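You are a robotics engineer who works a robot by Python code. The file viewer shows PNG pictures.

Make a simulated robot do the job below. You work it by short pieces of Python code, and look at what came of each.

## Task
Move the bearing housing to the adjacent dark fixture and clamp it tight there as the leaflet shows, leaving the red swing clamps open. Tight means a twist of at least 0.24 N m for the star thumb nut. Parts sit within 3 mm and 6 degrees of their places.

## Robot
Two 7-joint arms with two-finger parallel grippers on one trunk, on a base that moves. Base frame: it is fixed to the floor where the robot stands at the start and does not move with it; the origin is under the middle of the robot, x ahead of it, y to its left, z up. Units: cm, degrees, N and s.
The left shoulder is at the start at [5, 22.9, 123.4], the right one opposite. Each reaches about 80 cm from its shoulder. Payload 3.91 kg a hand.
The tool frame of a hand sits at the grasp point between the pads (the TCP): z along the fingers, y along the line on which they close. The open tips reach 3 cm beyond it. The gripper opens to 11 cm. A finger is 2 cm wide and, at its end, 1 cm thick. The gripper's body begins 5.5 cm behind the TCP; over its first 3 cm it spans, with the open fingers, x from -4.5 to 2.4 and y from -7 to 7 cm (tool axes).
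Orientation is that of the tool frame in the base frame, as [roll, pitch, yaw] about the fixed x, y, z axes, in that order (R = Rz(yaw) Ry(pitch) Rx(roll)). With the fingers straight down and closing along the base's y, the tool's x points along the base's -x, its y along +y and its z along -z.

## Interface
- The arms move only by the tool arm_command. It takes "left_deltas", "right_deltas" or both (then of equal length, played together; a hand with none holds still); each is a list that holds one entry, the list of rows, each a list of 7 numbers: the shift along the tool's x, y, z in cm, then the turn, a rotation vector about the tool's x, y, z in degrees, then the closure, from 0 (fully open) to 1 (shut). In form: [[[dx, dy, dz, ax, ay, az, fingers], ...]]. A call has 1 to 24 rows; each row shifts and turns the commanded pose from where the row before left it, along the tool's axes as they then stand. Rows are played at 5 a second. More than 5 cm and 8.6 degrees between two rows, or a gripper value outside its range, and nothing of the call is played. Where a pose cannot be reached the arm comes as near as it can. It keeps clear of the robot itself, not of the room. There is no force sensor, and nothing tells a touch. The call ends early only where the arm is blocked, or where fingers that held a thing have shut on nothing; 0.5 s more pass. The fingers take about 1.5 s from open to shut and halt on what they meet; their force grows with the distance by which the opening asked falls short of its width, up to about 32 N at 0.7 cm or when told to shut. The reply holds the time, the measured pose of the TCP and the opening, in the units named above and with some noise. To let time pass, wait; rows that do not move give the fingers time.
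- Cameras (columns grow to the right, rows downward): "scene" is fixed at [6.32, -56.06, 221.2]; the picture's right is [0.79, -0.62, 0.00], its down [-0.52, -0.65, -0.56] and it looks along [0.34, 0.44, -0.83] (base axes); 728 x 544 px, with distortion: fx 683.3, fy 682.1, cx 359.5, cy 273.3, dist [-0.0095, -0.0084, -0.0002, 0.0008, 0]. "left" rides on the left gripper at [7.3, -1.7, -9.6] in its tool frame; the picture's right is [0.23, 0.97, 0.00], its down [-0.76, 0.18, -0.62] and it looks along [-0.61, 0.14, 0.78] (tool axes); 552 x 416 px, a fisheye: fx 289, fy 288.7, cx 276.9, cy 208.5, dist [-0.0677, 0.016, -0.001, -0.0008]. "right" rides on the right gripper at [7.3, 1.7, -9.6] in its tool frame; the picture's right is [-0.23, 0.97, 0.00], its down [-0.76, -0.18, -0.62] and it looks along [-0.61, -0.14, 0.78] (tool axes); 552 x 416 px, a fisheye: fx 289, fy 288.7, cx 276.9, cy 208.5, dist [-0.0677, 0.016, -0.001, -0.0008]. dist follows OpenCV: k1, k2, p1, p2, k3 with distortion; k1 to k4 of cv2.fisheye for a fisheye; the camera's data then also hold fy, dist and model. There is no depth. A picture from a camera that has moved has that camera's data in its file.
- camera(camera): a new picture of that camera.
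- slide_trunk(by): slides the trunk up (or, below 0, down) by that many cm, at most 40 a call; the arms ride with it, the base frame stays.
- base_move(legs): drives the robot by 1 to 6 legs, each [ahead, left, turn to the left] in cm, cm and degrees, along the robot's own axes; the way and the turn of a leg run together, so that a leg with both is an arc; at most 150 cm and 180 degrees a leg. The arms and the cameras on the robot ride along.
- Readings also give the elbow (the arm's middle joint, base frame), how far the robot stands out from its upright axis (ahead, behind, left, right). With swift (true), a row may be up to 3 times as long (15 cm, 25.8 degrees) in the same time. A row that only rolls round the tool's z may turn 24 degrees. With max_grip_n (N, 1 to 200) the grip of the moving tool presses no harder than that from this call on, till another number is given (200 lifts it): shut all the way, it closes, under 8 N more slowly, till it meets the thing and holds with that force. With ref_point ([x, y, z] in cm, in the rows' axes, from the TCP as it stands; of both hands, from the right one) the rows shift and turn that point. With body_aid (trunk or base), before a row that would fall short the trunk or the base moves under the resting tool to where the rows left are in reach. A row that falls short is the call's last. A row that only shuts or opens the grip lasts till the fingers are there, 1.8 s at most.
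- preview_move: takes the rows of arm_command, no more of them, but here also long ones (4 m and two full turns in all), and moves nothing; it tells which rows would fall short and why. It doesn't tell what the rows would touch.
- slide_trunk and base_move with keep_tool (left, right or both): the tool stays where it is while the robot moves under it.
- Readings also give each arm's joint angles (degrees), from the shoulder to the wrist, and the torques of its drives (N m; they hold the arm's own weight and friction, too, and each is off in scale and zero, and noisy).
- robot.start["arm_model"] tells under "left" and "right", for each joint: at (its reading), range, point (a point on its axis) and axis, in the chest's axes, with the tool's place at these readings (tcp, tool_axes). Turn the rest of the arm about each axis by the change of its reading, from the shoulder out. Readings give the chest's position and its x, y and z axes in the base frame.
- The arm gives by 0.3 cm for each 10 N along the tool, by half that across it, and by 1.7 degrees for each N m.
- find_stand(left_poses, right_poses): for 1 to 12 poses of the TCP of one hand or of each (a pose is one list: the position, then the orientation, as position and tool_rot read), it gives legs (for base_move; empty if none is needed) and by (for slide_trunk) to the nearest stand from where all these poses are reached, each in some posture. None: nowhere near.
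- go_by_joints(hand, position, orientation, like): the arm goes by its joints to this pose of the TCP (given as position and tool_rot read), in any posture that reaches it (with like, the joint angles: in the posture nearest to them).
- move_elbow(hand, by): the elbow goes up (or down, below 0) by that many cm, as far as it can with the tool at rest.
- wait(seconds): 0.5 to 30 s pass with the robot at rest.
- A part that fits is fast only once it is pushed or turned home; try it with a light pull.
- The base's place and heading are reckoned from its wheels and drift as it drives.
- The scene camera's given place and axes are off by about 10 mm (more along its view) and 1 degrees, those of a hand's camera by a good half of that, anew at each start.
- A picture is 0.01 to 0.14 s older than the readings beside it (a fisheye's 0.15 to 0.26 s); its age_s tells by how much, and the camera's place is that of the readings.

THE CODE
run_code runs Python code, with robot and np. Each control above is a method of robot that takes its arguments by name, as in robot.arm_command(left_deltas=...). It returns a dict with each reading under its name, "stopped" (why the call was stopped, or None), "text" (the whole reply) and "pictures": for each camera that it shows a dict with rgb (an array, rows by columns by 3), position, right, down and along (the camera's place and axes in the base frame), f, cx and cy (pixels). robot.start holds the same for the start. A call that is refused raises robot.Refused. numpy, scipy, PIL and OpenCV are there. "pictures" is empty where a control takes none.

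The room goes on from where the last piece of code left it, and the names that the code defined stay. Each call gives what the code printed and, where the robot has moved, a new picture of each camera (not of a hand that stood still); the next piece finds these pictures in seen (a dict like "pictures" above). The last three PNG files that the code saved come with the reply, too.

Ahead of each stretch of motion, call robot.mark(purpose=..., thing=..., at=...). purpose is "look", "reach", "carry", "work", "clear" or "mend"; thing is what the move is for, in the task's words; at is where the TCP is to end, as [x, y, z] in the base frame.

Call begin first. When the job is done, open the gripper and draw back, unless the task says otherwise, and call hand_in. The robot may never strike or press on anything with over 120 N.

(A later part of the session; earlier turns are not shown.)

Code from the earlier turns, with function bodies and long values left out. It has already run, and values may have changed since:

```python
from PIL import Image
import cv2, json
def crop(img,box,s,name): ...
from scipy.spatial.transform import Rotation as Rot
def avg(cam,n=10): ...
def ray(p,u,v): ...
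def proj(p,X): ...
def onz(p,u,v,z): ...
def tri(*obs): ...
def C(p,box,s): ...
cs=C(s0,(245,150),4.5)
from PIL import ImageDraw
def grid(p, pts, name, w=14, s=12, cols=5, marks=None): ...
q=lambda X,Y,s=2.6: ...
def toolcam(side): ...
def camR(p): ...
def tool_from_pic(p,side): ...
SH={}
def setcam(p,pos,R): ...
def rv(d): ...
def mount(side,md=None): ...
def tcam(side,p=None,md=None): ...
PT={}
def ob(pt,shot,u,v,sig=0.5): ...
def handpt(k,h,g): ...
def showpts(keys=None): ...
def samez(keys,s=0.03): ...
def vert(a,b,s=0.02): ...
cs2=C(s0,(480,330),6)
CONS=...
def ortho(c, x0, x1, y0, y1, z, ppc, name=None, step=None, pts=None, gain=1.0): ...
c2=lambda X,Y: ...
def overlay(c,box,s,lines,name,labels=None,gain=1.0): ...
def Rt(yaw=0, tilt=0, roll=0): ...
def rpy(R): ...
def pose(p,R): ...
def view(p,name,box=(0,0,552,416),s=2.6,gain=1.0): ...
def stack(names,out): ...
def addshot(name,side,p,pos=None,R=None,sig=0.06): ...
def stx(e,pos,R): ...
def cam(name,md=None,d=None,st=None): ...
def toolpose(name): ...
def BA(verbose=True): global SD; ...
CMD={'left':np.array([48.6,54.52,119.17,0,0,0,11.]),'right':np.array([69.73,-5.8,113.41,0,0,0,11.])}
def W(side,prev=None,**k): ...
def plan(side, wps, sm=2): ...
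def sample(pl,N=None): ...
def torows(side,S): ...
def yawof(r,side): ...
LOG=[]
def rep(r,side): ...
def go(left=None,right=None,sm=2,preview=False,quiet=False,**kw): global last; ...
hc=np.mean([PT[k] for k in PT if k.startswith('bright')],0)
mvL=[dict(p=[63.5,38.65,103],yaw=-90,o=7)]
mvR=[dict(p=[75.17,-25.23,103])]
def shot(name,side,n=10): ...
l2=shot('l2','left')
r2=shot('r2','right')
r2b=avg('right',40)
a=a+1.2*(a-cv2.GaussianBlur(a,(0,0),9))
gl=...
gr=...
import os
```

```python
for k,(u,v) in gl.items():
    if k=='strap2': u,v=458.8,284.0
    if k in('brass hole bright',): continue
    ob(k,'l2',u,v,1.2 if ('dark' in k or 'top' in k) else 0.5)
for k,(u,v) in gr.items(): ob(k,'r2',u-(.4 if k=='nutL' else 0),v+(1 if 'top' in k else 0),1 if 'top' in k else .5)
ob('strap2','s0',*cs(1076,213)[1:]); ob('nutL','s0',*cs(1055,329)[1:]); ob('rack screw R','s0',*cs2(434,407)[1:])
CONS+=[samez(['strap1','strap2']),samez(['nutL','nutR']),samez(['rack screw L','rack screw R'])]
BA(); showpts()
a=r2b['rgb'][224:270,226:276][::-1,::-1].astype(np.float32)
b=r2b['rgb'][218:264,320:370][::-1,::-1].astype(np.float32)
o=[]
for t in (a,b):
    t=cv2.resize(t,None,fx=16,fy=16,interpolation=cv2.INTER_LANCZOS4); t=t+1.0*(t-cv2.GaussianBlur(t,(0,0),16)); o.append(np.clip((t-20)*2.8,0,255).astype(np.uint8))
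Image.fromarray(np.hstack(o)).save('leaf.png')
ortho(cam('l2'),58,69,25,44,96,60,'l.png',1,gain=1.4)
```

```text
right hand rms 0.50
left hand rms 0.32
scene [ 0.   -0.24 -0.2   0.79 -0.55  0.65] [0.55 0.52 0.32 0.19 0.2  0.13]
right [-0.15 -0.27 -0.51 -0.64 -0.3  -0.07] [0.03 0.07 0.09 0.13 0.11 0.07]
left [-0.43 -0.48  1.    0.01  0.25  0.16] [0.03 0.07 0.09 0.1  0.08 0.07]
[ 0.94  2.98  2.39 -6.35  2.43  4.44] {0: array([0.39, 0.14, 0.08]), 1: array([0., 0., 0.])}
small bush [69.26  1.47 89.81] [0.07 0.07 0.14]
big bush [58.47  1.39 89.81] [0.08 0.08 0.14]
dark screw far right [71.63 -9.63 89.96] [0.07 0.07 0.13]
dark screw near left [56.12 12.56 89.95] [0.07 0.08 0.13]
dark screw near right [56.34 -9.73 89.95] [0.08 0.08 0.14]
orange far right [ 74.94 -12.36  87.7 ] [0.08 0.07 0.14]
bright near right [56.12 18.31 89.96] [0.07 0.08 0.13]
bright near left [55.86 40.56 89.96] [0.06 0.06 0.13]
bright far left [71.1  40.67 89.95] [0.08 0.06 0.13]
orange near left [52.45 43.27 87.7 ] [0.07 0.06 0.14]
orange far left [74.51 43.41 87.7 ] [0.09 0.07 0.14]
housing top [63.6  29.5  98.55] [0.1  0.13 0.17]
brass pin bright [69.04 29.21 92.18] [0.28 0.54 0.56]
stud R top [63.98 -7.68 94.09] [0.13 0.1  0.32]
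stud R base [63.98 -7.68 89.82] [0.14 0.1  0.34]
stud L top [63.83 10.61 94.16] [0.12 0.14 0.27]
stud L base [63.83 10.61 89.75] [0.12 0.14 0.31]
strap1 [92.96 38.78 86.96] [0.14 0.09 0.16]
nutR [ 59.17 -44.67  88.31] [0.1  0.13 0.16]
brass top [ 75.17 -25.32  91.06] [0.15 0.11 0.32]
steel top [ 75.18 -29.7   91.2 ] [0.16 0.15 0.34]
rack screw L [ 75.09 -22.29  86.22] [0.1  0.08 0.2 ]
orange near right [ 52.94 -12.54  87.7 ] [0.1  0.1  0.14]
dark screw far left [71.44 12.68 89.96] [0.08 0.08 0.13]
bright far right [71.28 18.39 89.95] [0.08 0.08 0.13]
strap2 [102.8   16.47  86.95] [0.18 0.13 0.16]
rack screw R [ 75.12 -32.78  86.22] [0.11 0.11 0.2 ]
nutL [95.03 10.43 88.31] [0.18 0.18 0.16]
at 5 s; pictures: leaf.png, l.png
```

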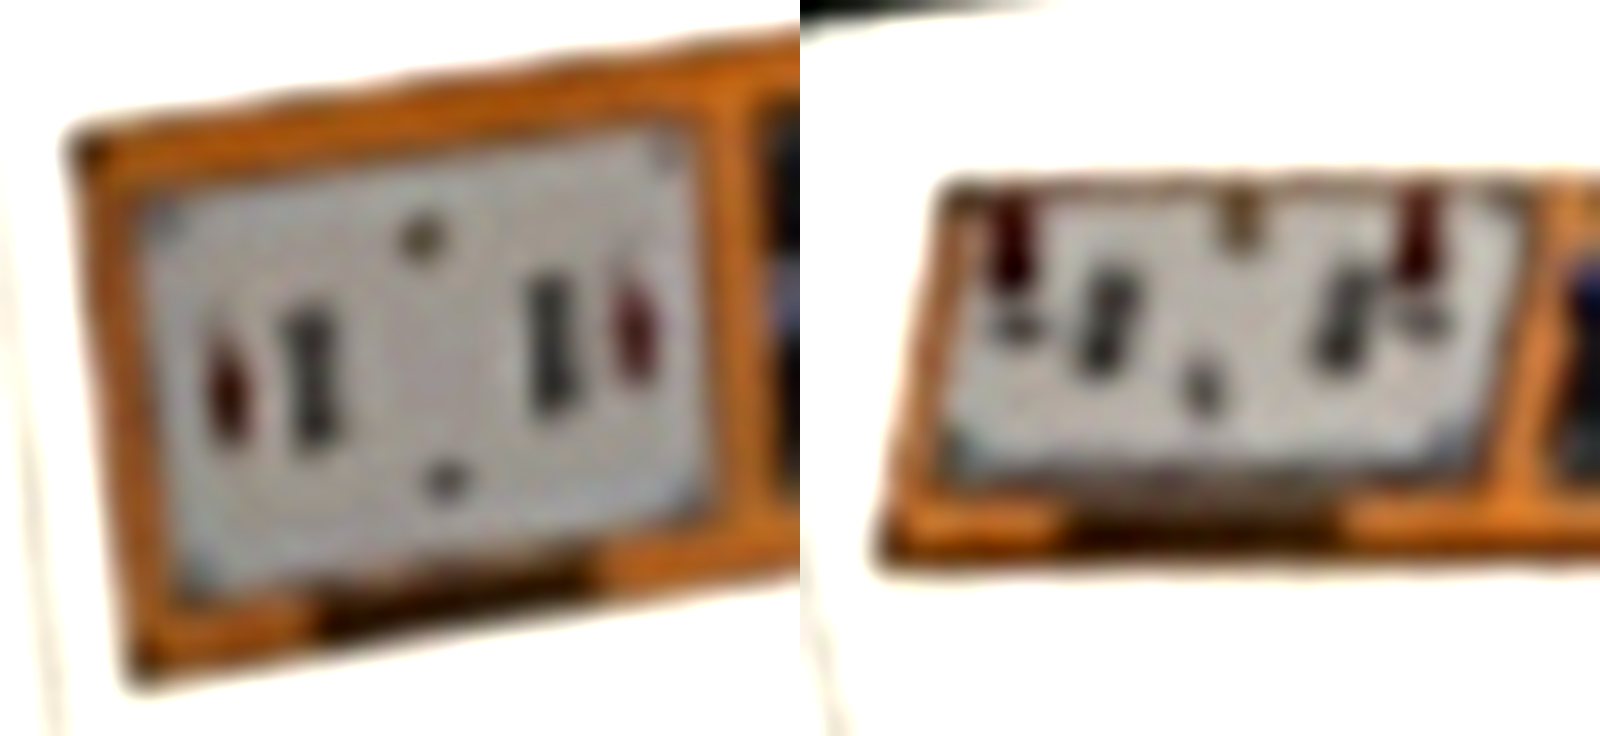

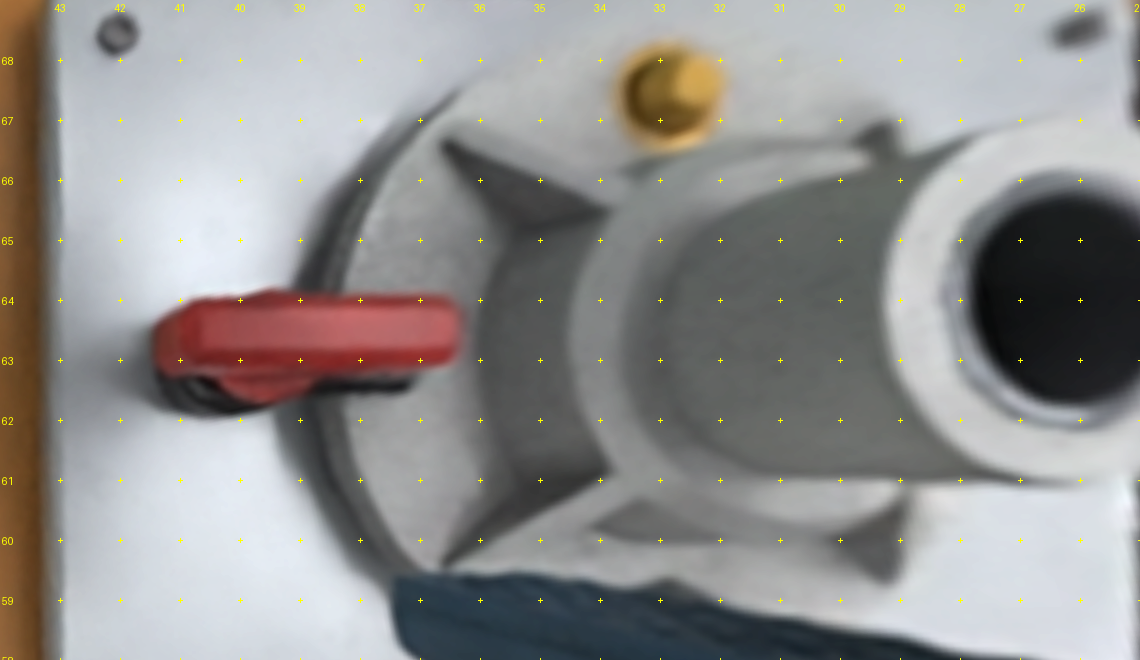

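```python
def plane(c,O,ex,ez,a0,a1,z0,z1,ppc,gain=1.3,step=1):
    ex=np.array(ex,float); ez=np.array(ez,float); O=np.array(O,float)
    W_=int((a1-a0)*ppc);Hh=int((z1-z0)*ppc)
    aa,zz=np.meshgrid(a0+np.arange(W_)/ppc,z1-np.arange(Hh)/ppc)
    uv=proj(c,O+aa.reshape(-1,1)*ex+zz.reshape(-1,1)*ez).astype(np.float32).reshape(Hh,W_,2)
    im=Image.fromarray(np.clip(cv2.remap(c['rgb'],uv[...,0],uv[...,1],cv2.INTER_CUBIC)*float(gain),0,255).astype(np.uint8)); d=ImageDraw.Draw(im)
    for z in np.arange(np.ceil(z0),z1,step):
        d.text((2,(z1-z)*ppc-5),'%g'%z,fill=(255,255,0))
        for a in np.arange(np.ceil(a0),a1,step):
            u,v=(a-a0)*ppc,(z1-z)*ppc; d.line([u-2,v,u+2,v],fill=(255,255,0)); d.line([u,v-2,u,v+2],fill=(255,255,0))
    for a in np.arange(np.ceil(a0),a1,step): d.text(((a-a0)*ppc-4,2),'%g'%a,fill=(255,255,0))
    return im
def hstack(ims,out=None):
    o=Image.new('RGB',(sum(i.width for i in ims),max(i.height for i in ims))); x=0
    for i in ims: o.paste(i,(x,0)); x+=i.width
    if out: o.save(out)
    return o
hstack([plane(cam(n),[62.95,y,0],[0,-1,0],[0,0,1],-4.5,4.5,88,100,45) for n,y in (('l0',38.63),('s0',38.63),('r0',20.33),('s0',20.33))],'g.png')
```

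```text
at 5 s; pictures: g.png
```

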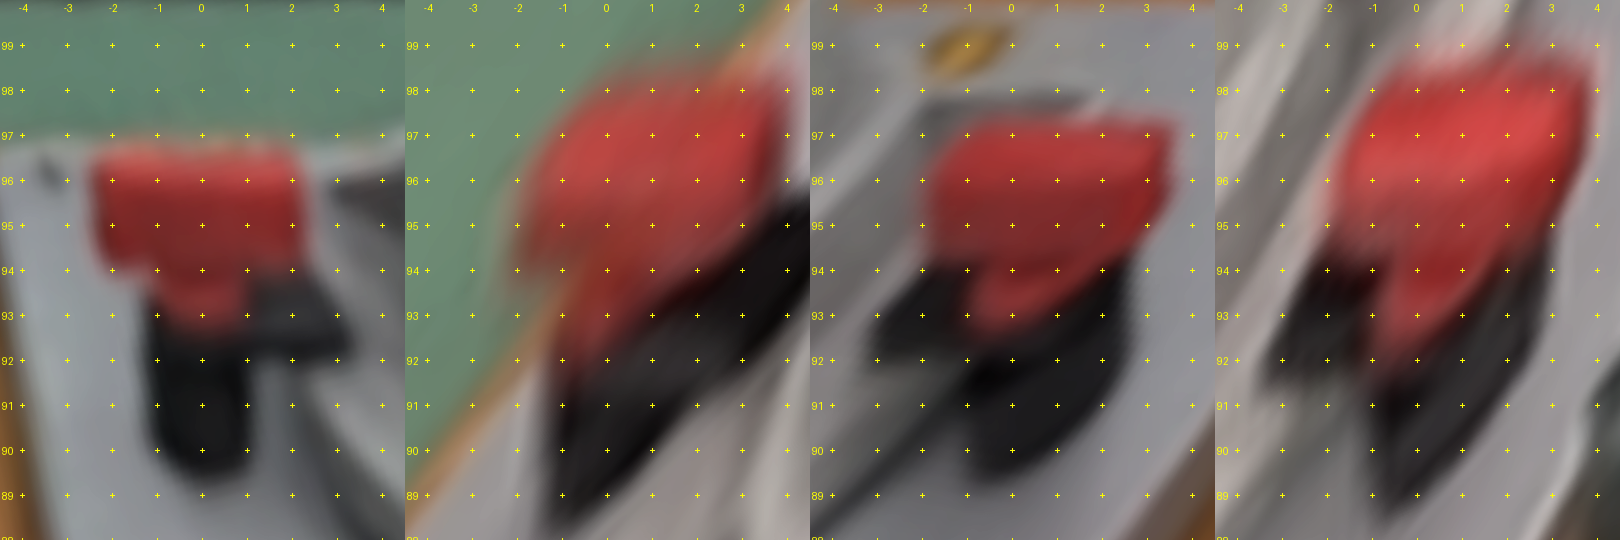

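```python
robot.mark(purpose='reach',thing='left red swing clamp',at=[63.5,38.62,97.35])
r=go([dict(p=[63.5,38.62,99.5],yaw=-89.5,o=3.6,n=2),dict(z=97.35,o=3,v=2)])
def grip(side,o=0,**kw):
    return go(**{side:[dict(o=o)]},sm=0,**kw)
r=grip('left'); o0=r['left_opening']
robot.mark(purpose='work',thing='left red swing clamp',at=[63.5,38.62,97.35])
r=go([dict(yaw=-81.5)],sm=1)
if abs(r['left_joint torques'][6])<0.45 and r['left_opening']<o0+0.12:
    r=go([dict(yaw=0.5,w=16)])
```

```text
left cmd [ 63.5   38.62  97.35 -89.5    0.     0.     3.  ] err [0.09 0.05 0.02] [-0.1  0.1 -0. ] open 3.08 
   q [39.0, 63.0, -39.3, 106.4, 70.8, -98.4, -57.4] tq [9.17, 6.15, 5.73, 1.73, -0.12, -0.08, 0.03] stop None
left cmd [ 63.5   38.62  97.35 -89.5    0.     0.     0.  ] err [ 0.1   0.1  -0.08] [-0.1 -0.  -0.1] open 1.2 
   q [38.9, 63.1, -39.3, 106.6, 70.9, -98.4, -57.2] tq [9.66, 6.22, 6.39, 1.48, -0.38, 0.57, -0.1] stop None
left cmd [ 63.5   38.62  97.35 -81.5    0.     0.     0.  ] err [ 0.09  0.1  -0.08] [-0.3  0.1 -0.2] open 1.2 
   q [38.4, 62.9, -38.6, 106.7, 70.7, -98.7, -49.5] tq [9.4, 5.71, 7.26, 1.66, -0.09, 0.39, 0.18] stop None
left cmd [63.5  38.62 97.35  0.5   0.    0.    0.  ] err [-0.08 -0.23 -0.07] [-0.2 -0.  -0. ] open 1.2 
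   q [33.9, 59.8, -31.9, 106.7, 67.7, -102.2, 31.3] tq [9.74, 5.65, 6.87, 1.04, -0.76, 1.07, 0.06] stop None
at 10 s; pictures: scene, left
```

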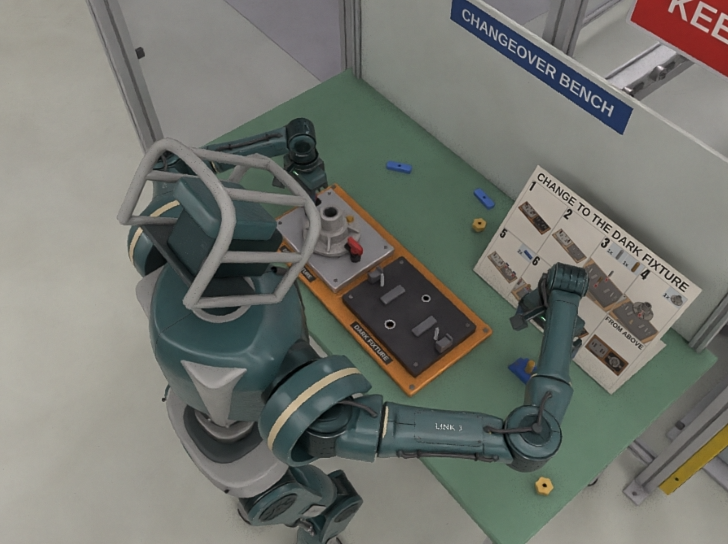

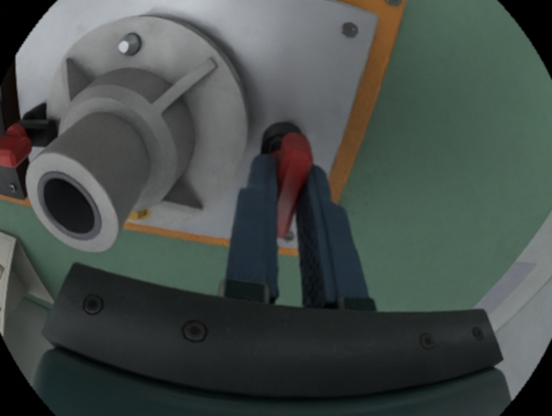

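```python
l3=shot('l3','left')
robot.mark(purpose='reach',thing='right red swing clamp',at=[63.68,20.33,97.35])
mv=[dict(o=3.2,n=2.5),dict(z=104,yaw=10,v=3.5),dict(p=[63.68,20.33,104],yaw=82),dict(z=99.8,yaw=90.5,n=1.5),dict(z=97.35,v=1.5)]
go(mv,preview=True); r=go(mv)
l4=shot('l4','left'); view(l4,'l.png',(0,0,552,330))
```

```text
l3 pic-cmd [array([-0.03, -0.05, -0.04])] read-cmd [-0.08 -0.23 -0.07] rot [-0.14  0.02 -0.2 ]
19 every row is in reach
left cmd [63.68 20.33 97.35 90.5   0.    0.    3.2 ] err [ 0.12  0.   -0.01] [-0.2  0.3  0. ] open 3.15 
   q [65.0, 43.5, -72.3, 110.2, 73.0, -96.2, 153.3] tq [10.84, 2.2, 5.49, 1.84, -0.07, 0.01, -0.04] stop None
l4 pic-cmd [array([ 0.11, -0.03,  0.06])] read-cmd [ 0.12  0.   -0.01] rot [ 0.19 -0.1  -0.12]
at 14 s; pictures: scene, left, l.png
```

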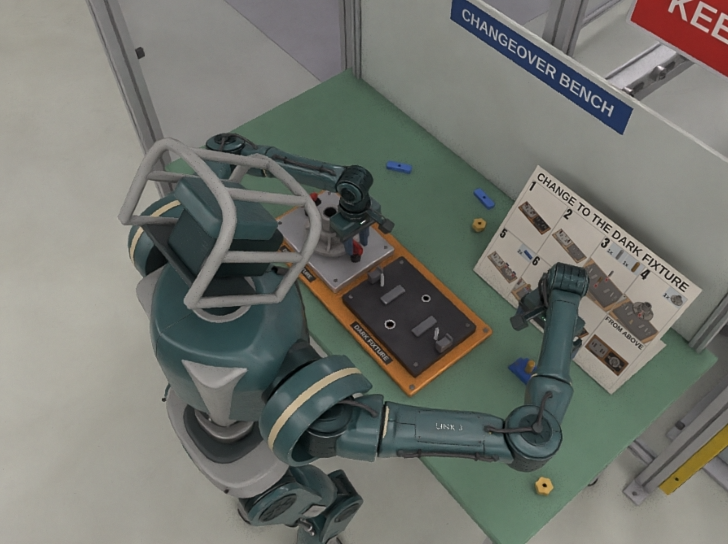

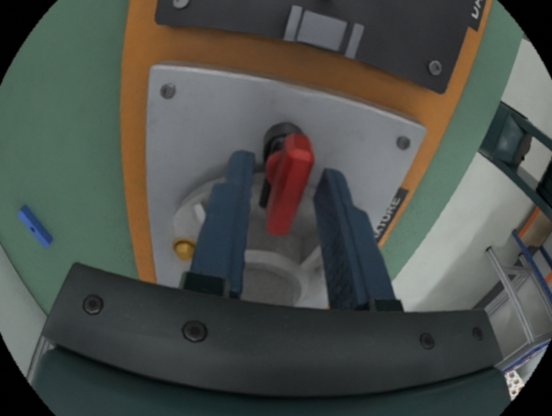

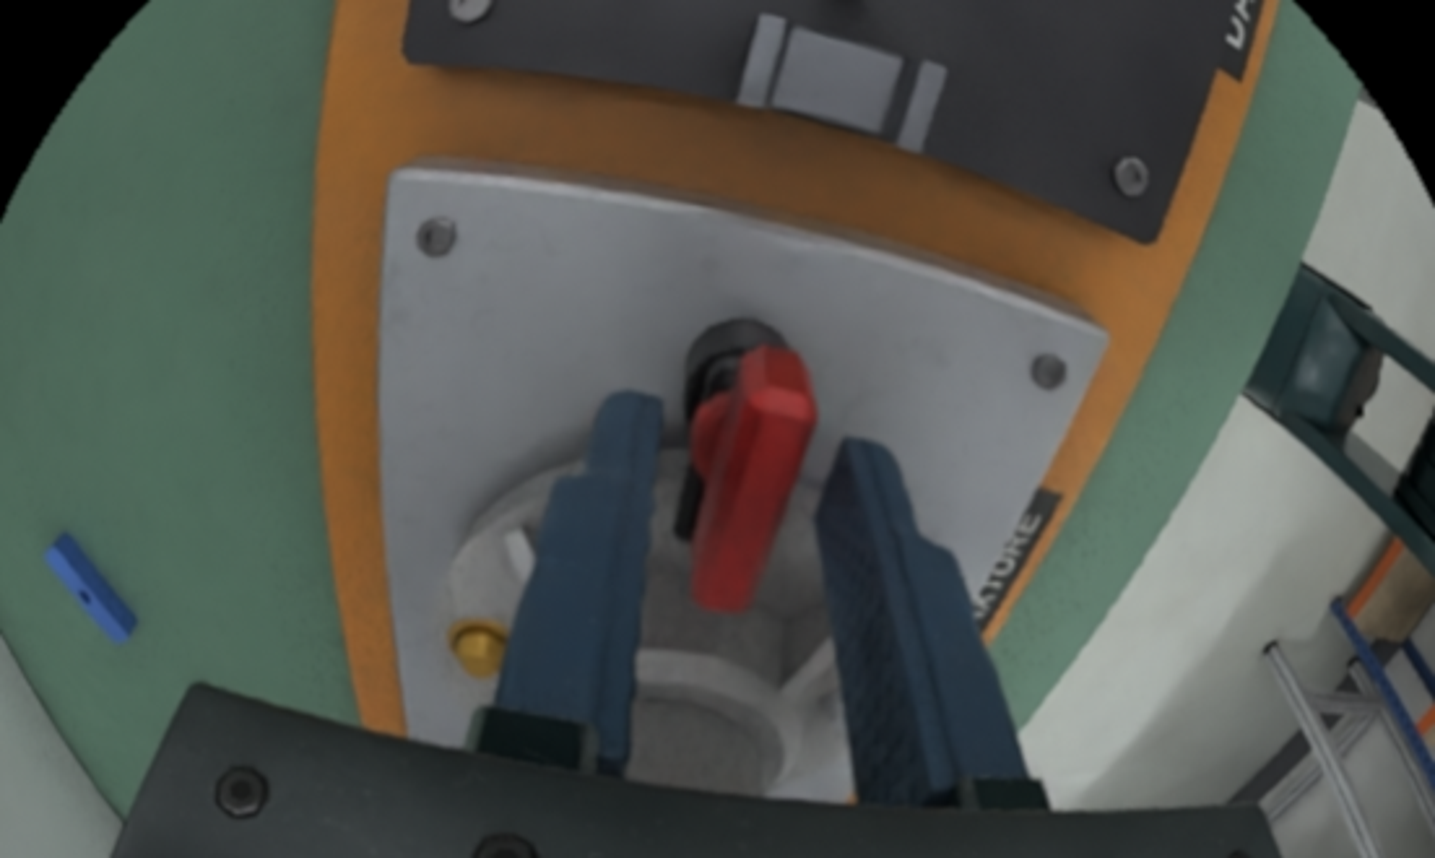

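```python
r=grip('left'); o0=r['left_opening']
robot.mark(purpose='work',thing='right red swing clamp',at=[63.68,20.33,97.35])
r=go([dict(yaw=82.5)],sm=1)
if abs(r['left_joint torques'][6])<0.45 and r['left_opening']<o0+0.12:
    r=go([dict(yaw=0.5,w=16)])
    l5=shot('l5','left')
def pred(name,keys=None,vmax=300):
    c=cam(name); out={}
    for k in (keys or PT):
        u,v=proj(c,PT[k])[0]
        if 3<u<549 and 3<v<vmax and np.hypot(u-277,v-208)<300: out[k]=(float(u),float(v))
    return out
LM=[k for k in PT if any(w in k for w in ('screw','bright n','bright f','orange','bush'))]
gs={n:pred(n,LM+['strap1','strap2','nutL','housing top']) for n in ('l3','l4','l5') if n in SH}
def grids(gs,out='g.png',w=14,s=8,cols=7):
    ims=[]
    for n,g in gs.items():
        grid(SH[n]['p'],g,'/tmp/t.png',w=w,s=s,cols=cols); ims.append(Image.open('/tmp/t.png').copy())
    stack(ims,out)
grids(gs)
```

```text
left cmd [63.68 20.33 97.35 90.5   0.    0.    0.  ] err [-0.01 -0.09  0.04] [-0.2  0.2  0.1] open 1.23 
   q [65.0, 43.6, -72.3, 110.3, 73.1, -96.2, 153.4] tq [11.94, 2.07, 6.5, 1.38, -0.55, 0.32, -0.02] stop None
left cmd [63.68 20.33 97.35 82.5   0.    0.    0.  ] err [-0.04 -0.09  0.04] [0.3 0.2 0.1] open 1.23 
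   q [65.3, 43.7, -72.7, 110.3, 73.3, -95.9, 145.8] tq [12.72, 2.55, 6.01, 0.24, -0.91, 0.09, -0.19] stop None
left cmd [63.68 20.33 97.35  0.5   0.    0.    0.  ] err [-0.18  0.13 -0.04] [ 0.3 -0.   0.2] open 1.23 
   q [69.3, 44.8, -77.9, 110.6, 75.5, -92.7, 64.7] tq [12.64, 0.69, 6.78, 0.32, -0.9, 1.13, -0.01] stop None
l5 pic-cmd [array([-0.17,  0.19,  0.05])] read-cmd [-0.18  0.13 -0.04] rot [0.11 0.11 0.2 ]
at 17 s; pictures: scene, left, t.png, g.png
```

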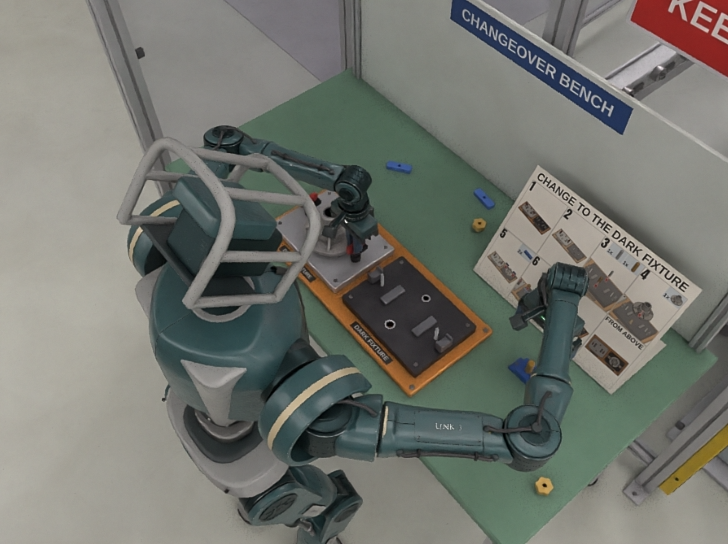

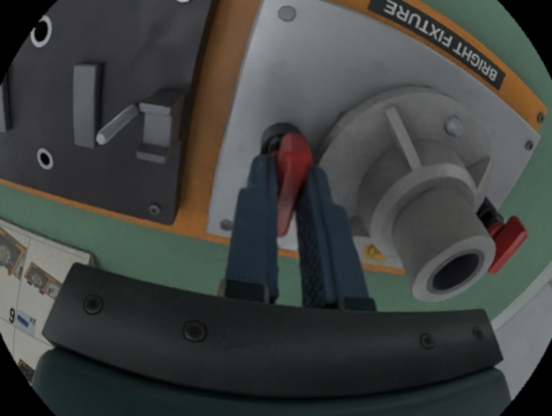

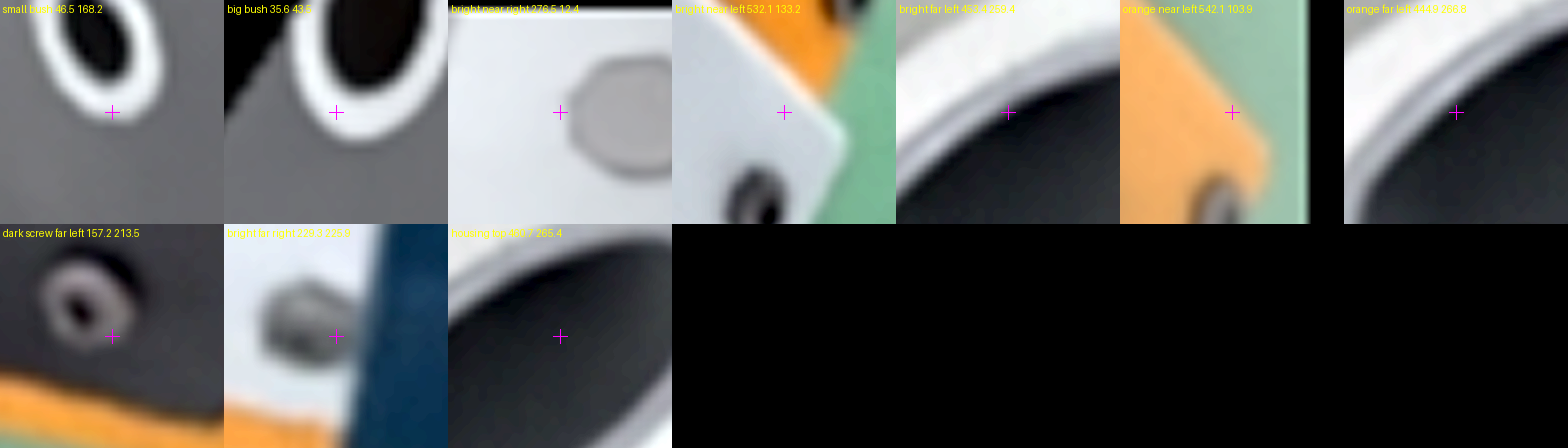

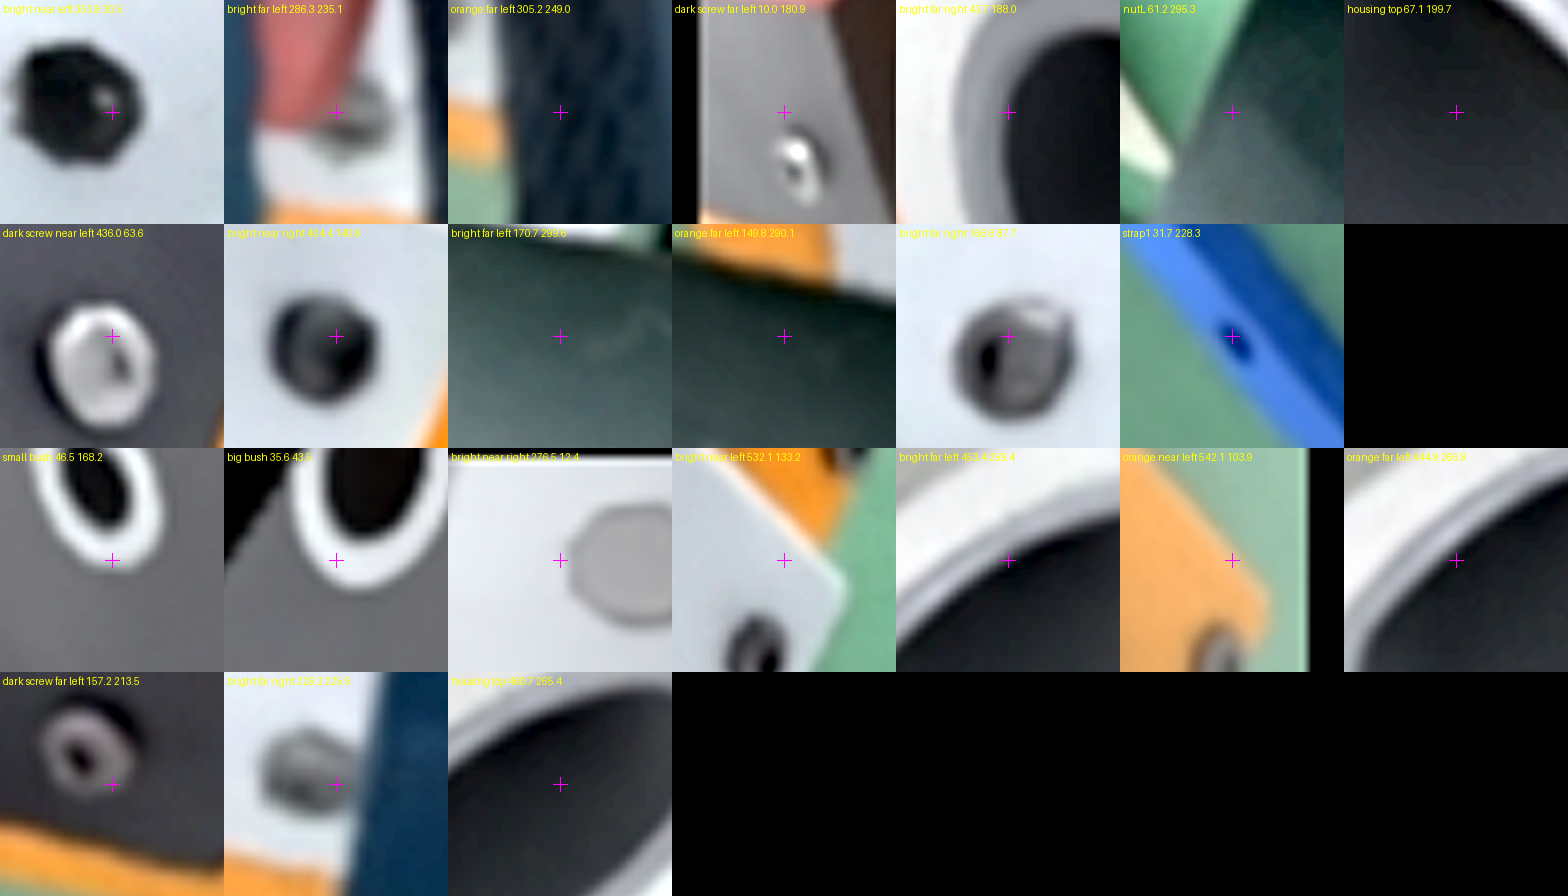

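```python
pa=avg('left',4); print(pa['age_s'],l5['age_s'])
last=robot.wait(seconds=0.5); rep(last,'left')
l5b=shot('l5b','left')
def grid(p,pts,name=None,w=14,s=12,cols=5):
    n=len(pts); rows=(n+cols-1)//cols; T=2*w*s
    out=Image.new('RGB',(T*min(cols,n),T*rows))
    for i,(k,(u,v)) in enumerate(pts.items()):
        M=np.float32([[1/s,0,u-w],[0,1/s,v-w]])
        t=cv2.warpAffine(p['rgb'],M,(T,T),flags=cv2.INTER_CUBIC|cv2.WARP_INVERSE_MAP).astype(float)
        lo,hi=np.percentile(t,0.3),np.percentile(t,99.7); t=np.clip((t-lo)/(hi-lo+1e-6),0,1)**0.8*255
        im=Image.fromarray(t.astype(np.uint8)); d=ImageDraw.Draw(im); c=T//2
        d.line([c-7,c,c+7,c],fill=(255,0,255)); d.line([c,c-7,c,c+7],fill=(255,0,255)); d.rectangle([0,0,T,13],fill=(0,0,0)); d.text((3,1),'%s %.1f %.1f'%(k,u,v),fill=(255,255,0))
        out.paste(im,((i%cols)*T,(i//cols)*T))
    if name: out.save(name)
    return out
def grids(gs,out='g.png',w=14,s=8,cols=7): stack([grid(SH[n]['p'],g,None,w,s,cols) for n,g in gs.items()],out)
g=pred('l5b',['small bush','big bush','bright near right','bright near left','orange near left','dark screw far left','bright far right'])
stack([grid(pa,g,None,14,8,7),grid(l5b,g,None,14,8,7)],'g.png')
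```

```text
0.192 0.192
left cmd [63.68 20.33 97.35  0.5   0.    0.    0.  ] err [-0.18  0.13 -0.04] [ 0.2 -0.2  0.2] open 1.23 
   q [69.3, 44.8, -77.9, 110.6, 75.5, -92.7, 64.6] tq [12.64, 0.32, 7.2, 0.36, -0.96, 1.1, -0.01] stop None
l5b pic-cmd [array([-0.17,  0.18,  0.05])] read-cmd [-0.18  0.13 -0.04] rot [0.11 0.11 0.17]
at 18 s; pictures: scene, g.png
```

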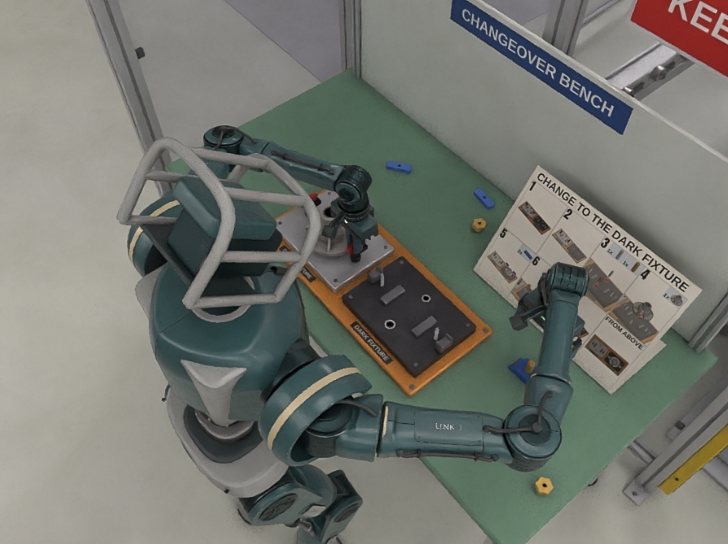

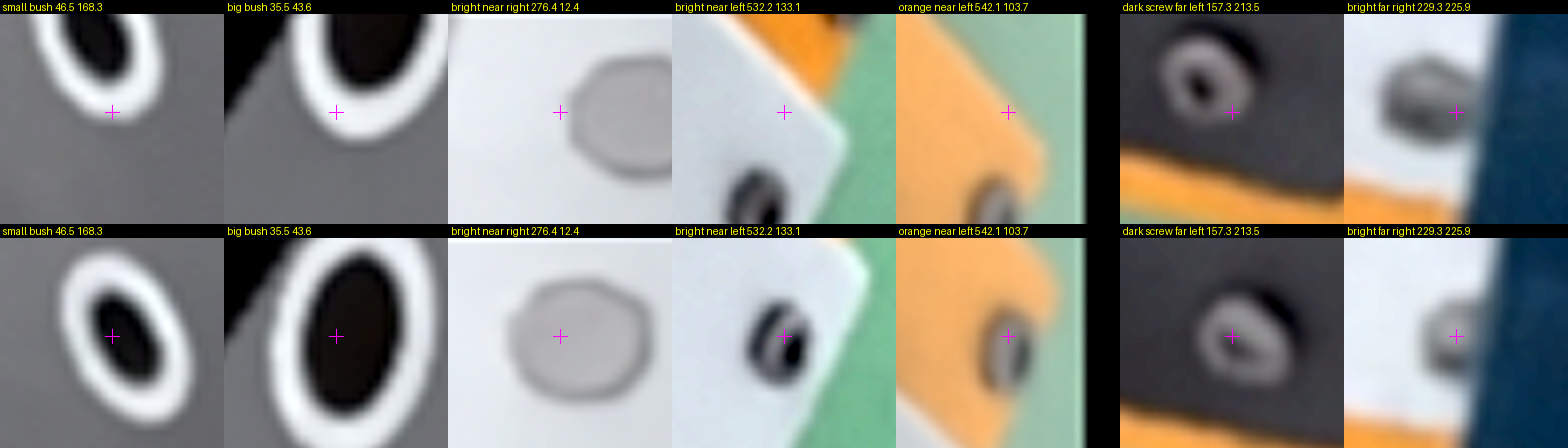

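```python
def adj(n,g,offs,s=8,sig=.6):
    for k,(du,dv) in offs.items(): ob(k,n,g[k][0]+du/s,g[k][1]+dv/s,sig)
adj('l5b',g,{'small bush':(13,1),'big bush':(16,-3),'bright near right':(20,4),'bright near left':(-4,8),'orange near left':(-3,14),'dark screw far left':(12,4)})
adj('l4',gs['l4'],{'dark screw near left':(-10,29),'bright near right':(-12,14),'bright far right':(6,24),'strap1':(3,6)})
adj('l3',gs['l3'],{'bright near left':(-34,-8),'dark screw far left':(11,56)})
for n in ('l2','r2','l3','l4','l5'): SH[n]['sig']=0.25; SH[n]['asig']=0.15 if n in('r2','l4') else 1.0
for n in ('l1','r1'): SH[n]['sig']=0.12
BA()
_shot=shot
def settle():
    global last
    last=robot.wait(seconds=0.5); return last
robot.mark(purpose='reach',thing='brass pin (left hand leaves the clamp for the bearing housing)',at=[75.17,-25.3,95.5])
r=go([dict(o=3.2,n=2.5),dict(z=103,v=3.5),dict(p=[63.55,29.48,104],o=7.5)],[dict(n=3),dict(p=[75.17,-25.3,95.5],o=3.2,n=4)])
settle(); rep(last,'right')
l6=shot('l6','left'); r3=shot('r3','right')
gs={'l6':pred('l6',LM+['strap1','strap2','nutL']),'r3':pred('r3',LM+['nutR','nutL','brass top','steel top'])}
grids(gs); view(r3,'r.png',(0,0,552,310)); view(l6,'l.png',(0,0,552,310))
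```

```text
right hand rms 0.43
left hand rms 0.32
scene [-0.01 -0.2  -0.08  0.8  -0.55  0.66] [0.55 0.52 0.39 0.19 0.21 0.14]
right [-0.14 -0.26 -0.51 -0.6  -0.28 -0.06] [0.03 0.07 0.09 0.16 0.12 0.09]
left [-0.45 -0.47  1.01  0.08  0.33  0.18] [0.03 0.07 0.09 0.13 0.08 0.07]
[ 0.94  2.98  2.35 -6.34  2.45  4.46] {0: array([0.41, 0.21, 0.04]), 1: array([0., 0., 0.])}
left cmd [ 63.55  29.48 104.     0.5    0.     0.     7.5 ] err [0.1  0.05 0.16] [ 0.3  0.1 -0.2] open 7.45 
   q [74.7, 59.5, -71.9, 112.8, 84.8, -97.3, 52.4] tq [10.48, 1.39, 5.61, 0.46, -0.07, -0.14, 0.07] stop None
right cmd [ 75.17 -25.3   95.5    0.     0.     0.     3.2 ] err [ 0.02 -0.01 -0.15] [ 0.  -0.3  0.1] open 3.23 
   q [76.3, 44.6, -85.0, 78.3, -98.5, 83.7, -146.2] tq [13.8, 0.31, 8.16, 2.11, 0.06, -0.04, -0.11] stop None
right cmd [ 75.17 -25.3   95.5    0.     0.     0.     3.2 ] err [ 0.02  0.02 -0.16] [ 0.  -0.3  0.1] open 3.23 
   q [76.3, 44.6, -85.0, 78.4, -98.5, 83.7, -146.2] tq [14.09, 0.99, 8.13, 2.22, 0.13, 0.04, -0.1] stop None
l6 pic-cmd [array([0.18, 0.04, 0.22])] read-cmd [0.11 0.01 0.16] rot [-0.15 -0.16  0.22]
r3 pic-cmd [array([ 0.02,  0.1 , -0.21])] read-cmd [ 0.02  0.02 -0.16] rot [ 0.    0.18 -0.1 ]
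at 21 s; pictures: scene, right, left, g.png, r.png, l.png
```

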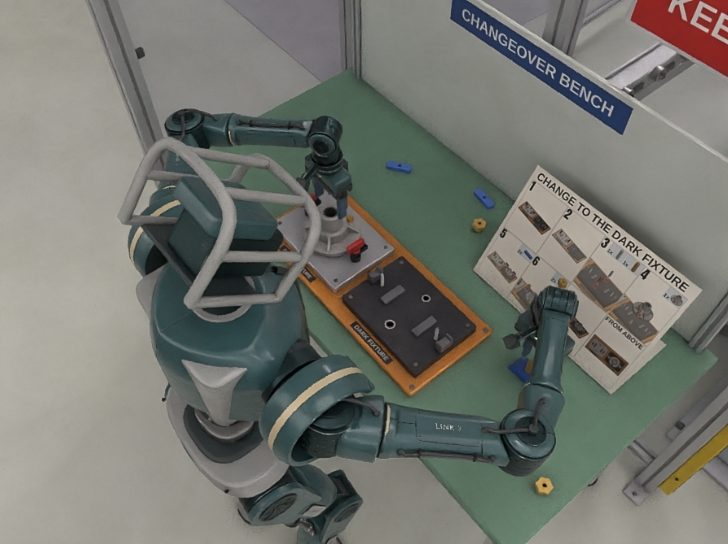

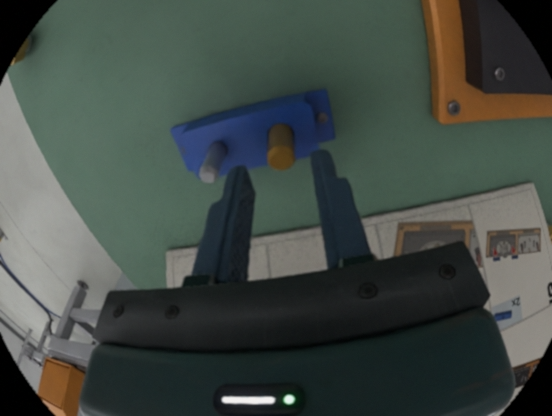

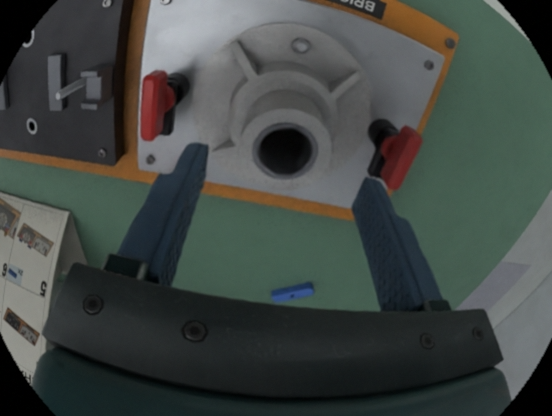

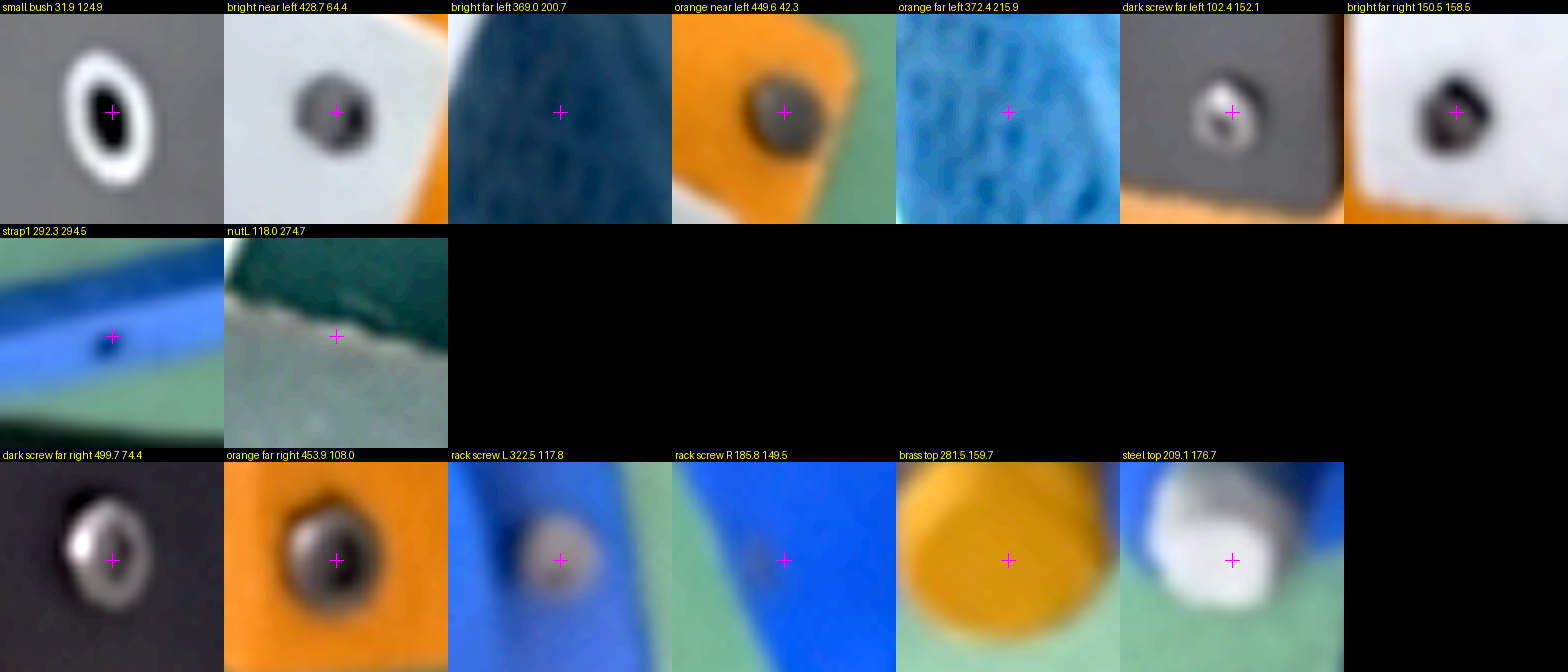

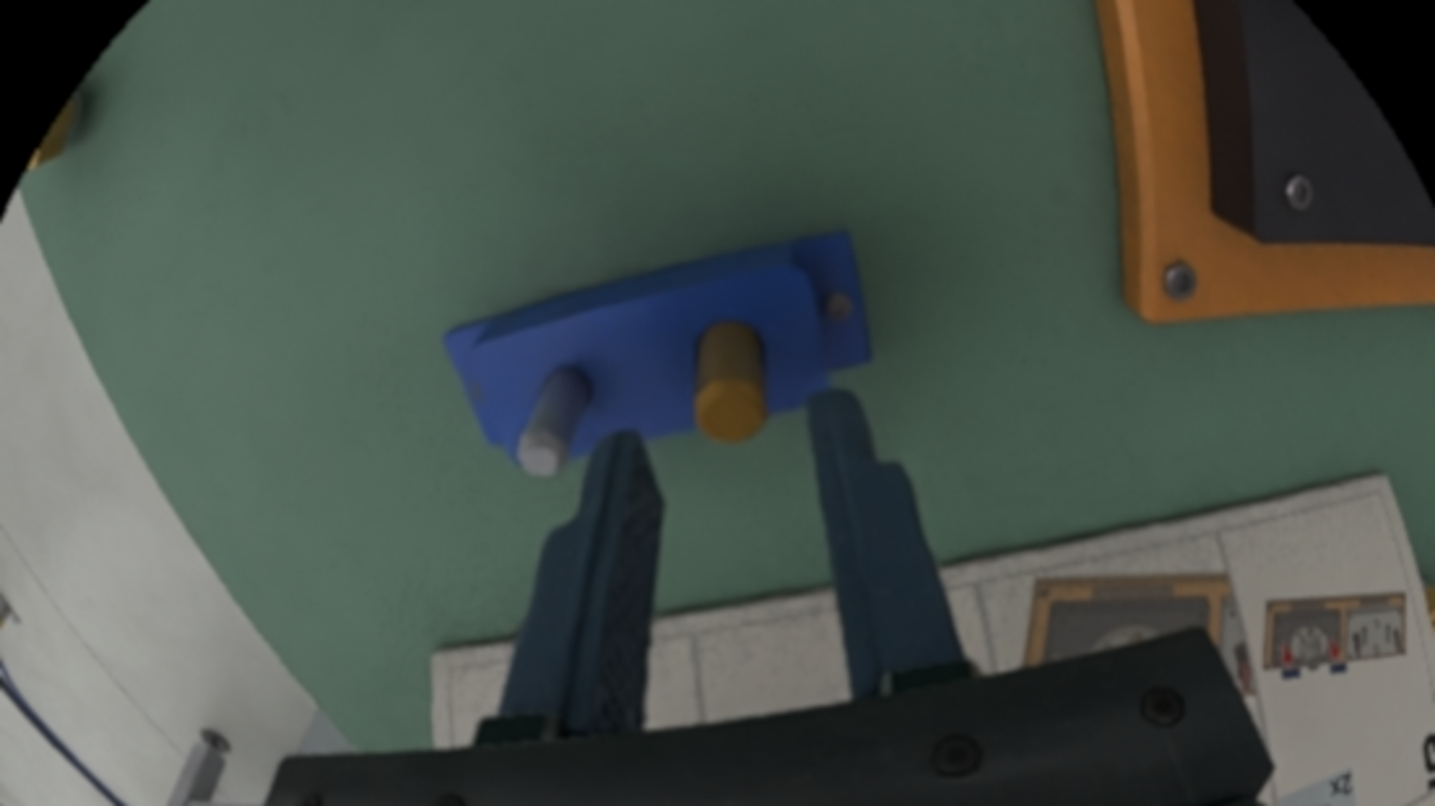

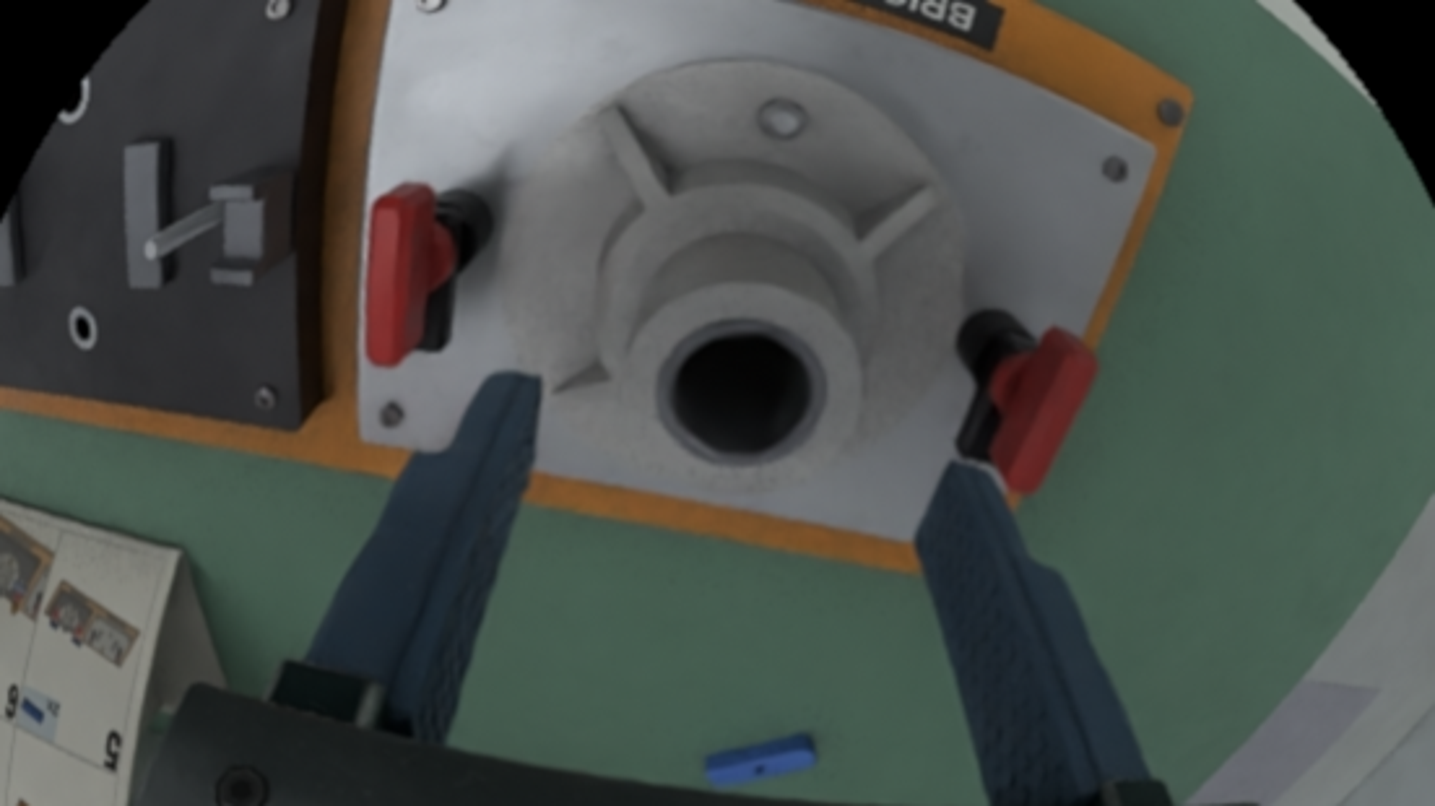

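```python
adj('l6',gs['l6'],{'small bush':(-4,7),'bright near left':(-2,3),'orange near left':(2,4),'dark screw far left':(-7,8),'bright far right':(-3,7),'strap1':(-5,9)},sig=.5)
adj('r3',gs['r3'],{'dark screw far right':(-1,-6),'orange far right':(-2,0),'rack screw L':(-3,-3),'brass top':(-5,3),'steel top':(-12,2)},sig=.5)
BA(); showpts(['brass top','steel top','rack screw L','rack screw R','big bush','small bush'])
def circ(c,r,n=40,R=np.eye(3)):
    a=np.linspace(0,2*np.pi,n,endpoint=False); return np.array(c,float)+np.stack([r*np.cos(a),r*np.sin(a),0*a],1)@R.T
view(r3,'r.png',(165,80,345,200),8.5,1.7)
b=PT['brass top']; s_=PT['steel top']
overlay(cam('r3'),(165,80,345,200),8.5,[circ(b,0.55),circ([b[0],b[1],88],0.7),circ(s_,0.35),circ([s_[0],s_[1],88],0.5)],'g.png',gain=1.7)
```

```text
right hand rms 0.42
left hand rms 0.34
scene [-0.1  -0.15 -0.13  0.82 -0.51  0.66] [0.54 0.5  0.31 0.18 0.2  0.13]
right [-0.14 -0.27 -0.52 -0.64 -0.31 -0.02] [0.03 0.07 0.09 0.15 0.1  0.08]
left [-0.45 -0.47  1.    0.07  0.31  0.19] [0.03 0.07 0.09 0.12 0.08 0.06]
[ 0.94  2.98  2.35 -6.34  2.45  4.46] {0: array([0.41, 0.21, 0.03]), 1: array([0., 0., 0.])}
brass top [ 75.12 -25.21  91.14] [0.15 0.07 0.29]
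steel top [ 75.1  -29.6   91.27] [0.16 0.13 0.29]
rack screw L [ 75.05 -22.2   86.2 ] [0.09 0.07 0.19]
rack screw R [ 75.08 -32.67  86.2 ] [0.11 0.1  0.2 ]
big bush [58.49  1.49 89.76] [0.06 0.06 0.13]
small bush [69.29  1.56 89.76] [0.07 0.06 0.13]
at 21 s; pictures: r.png, g.png
```

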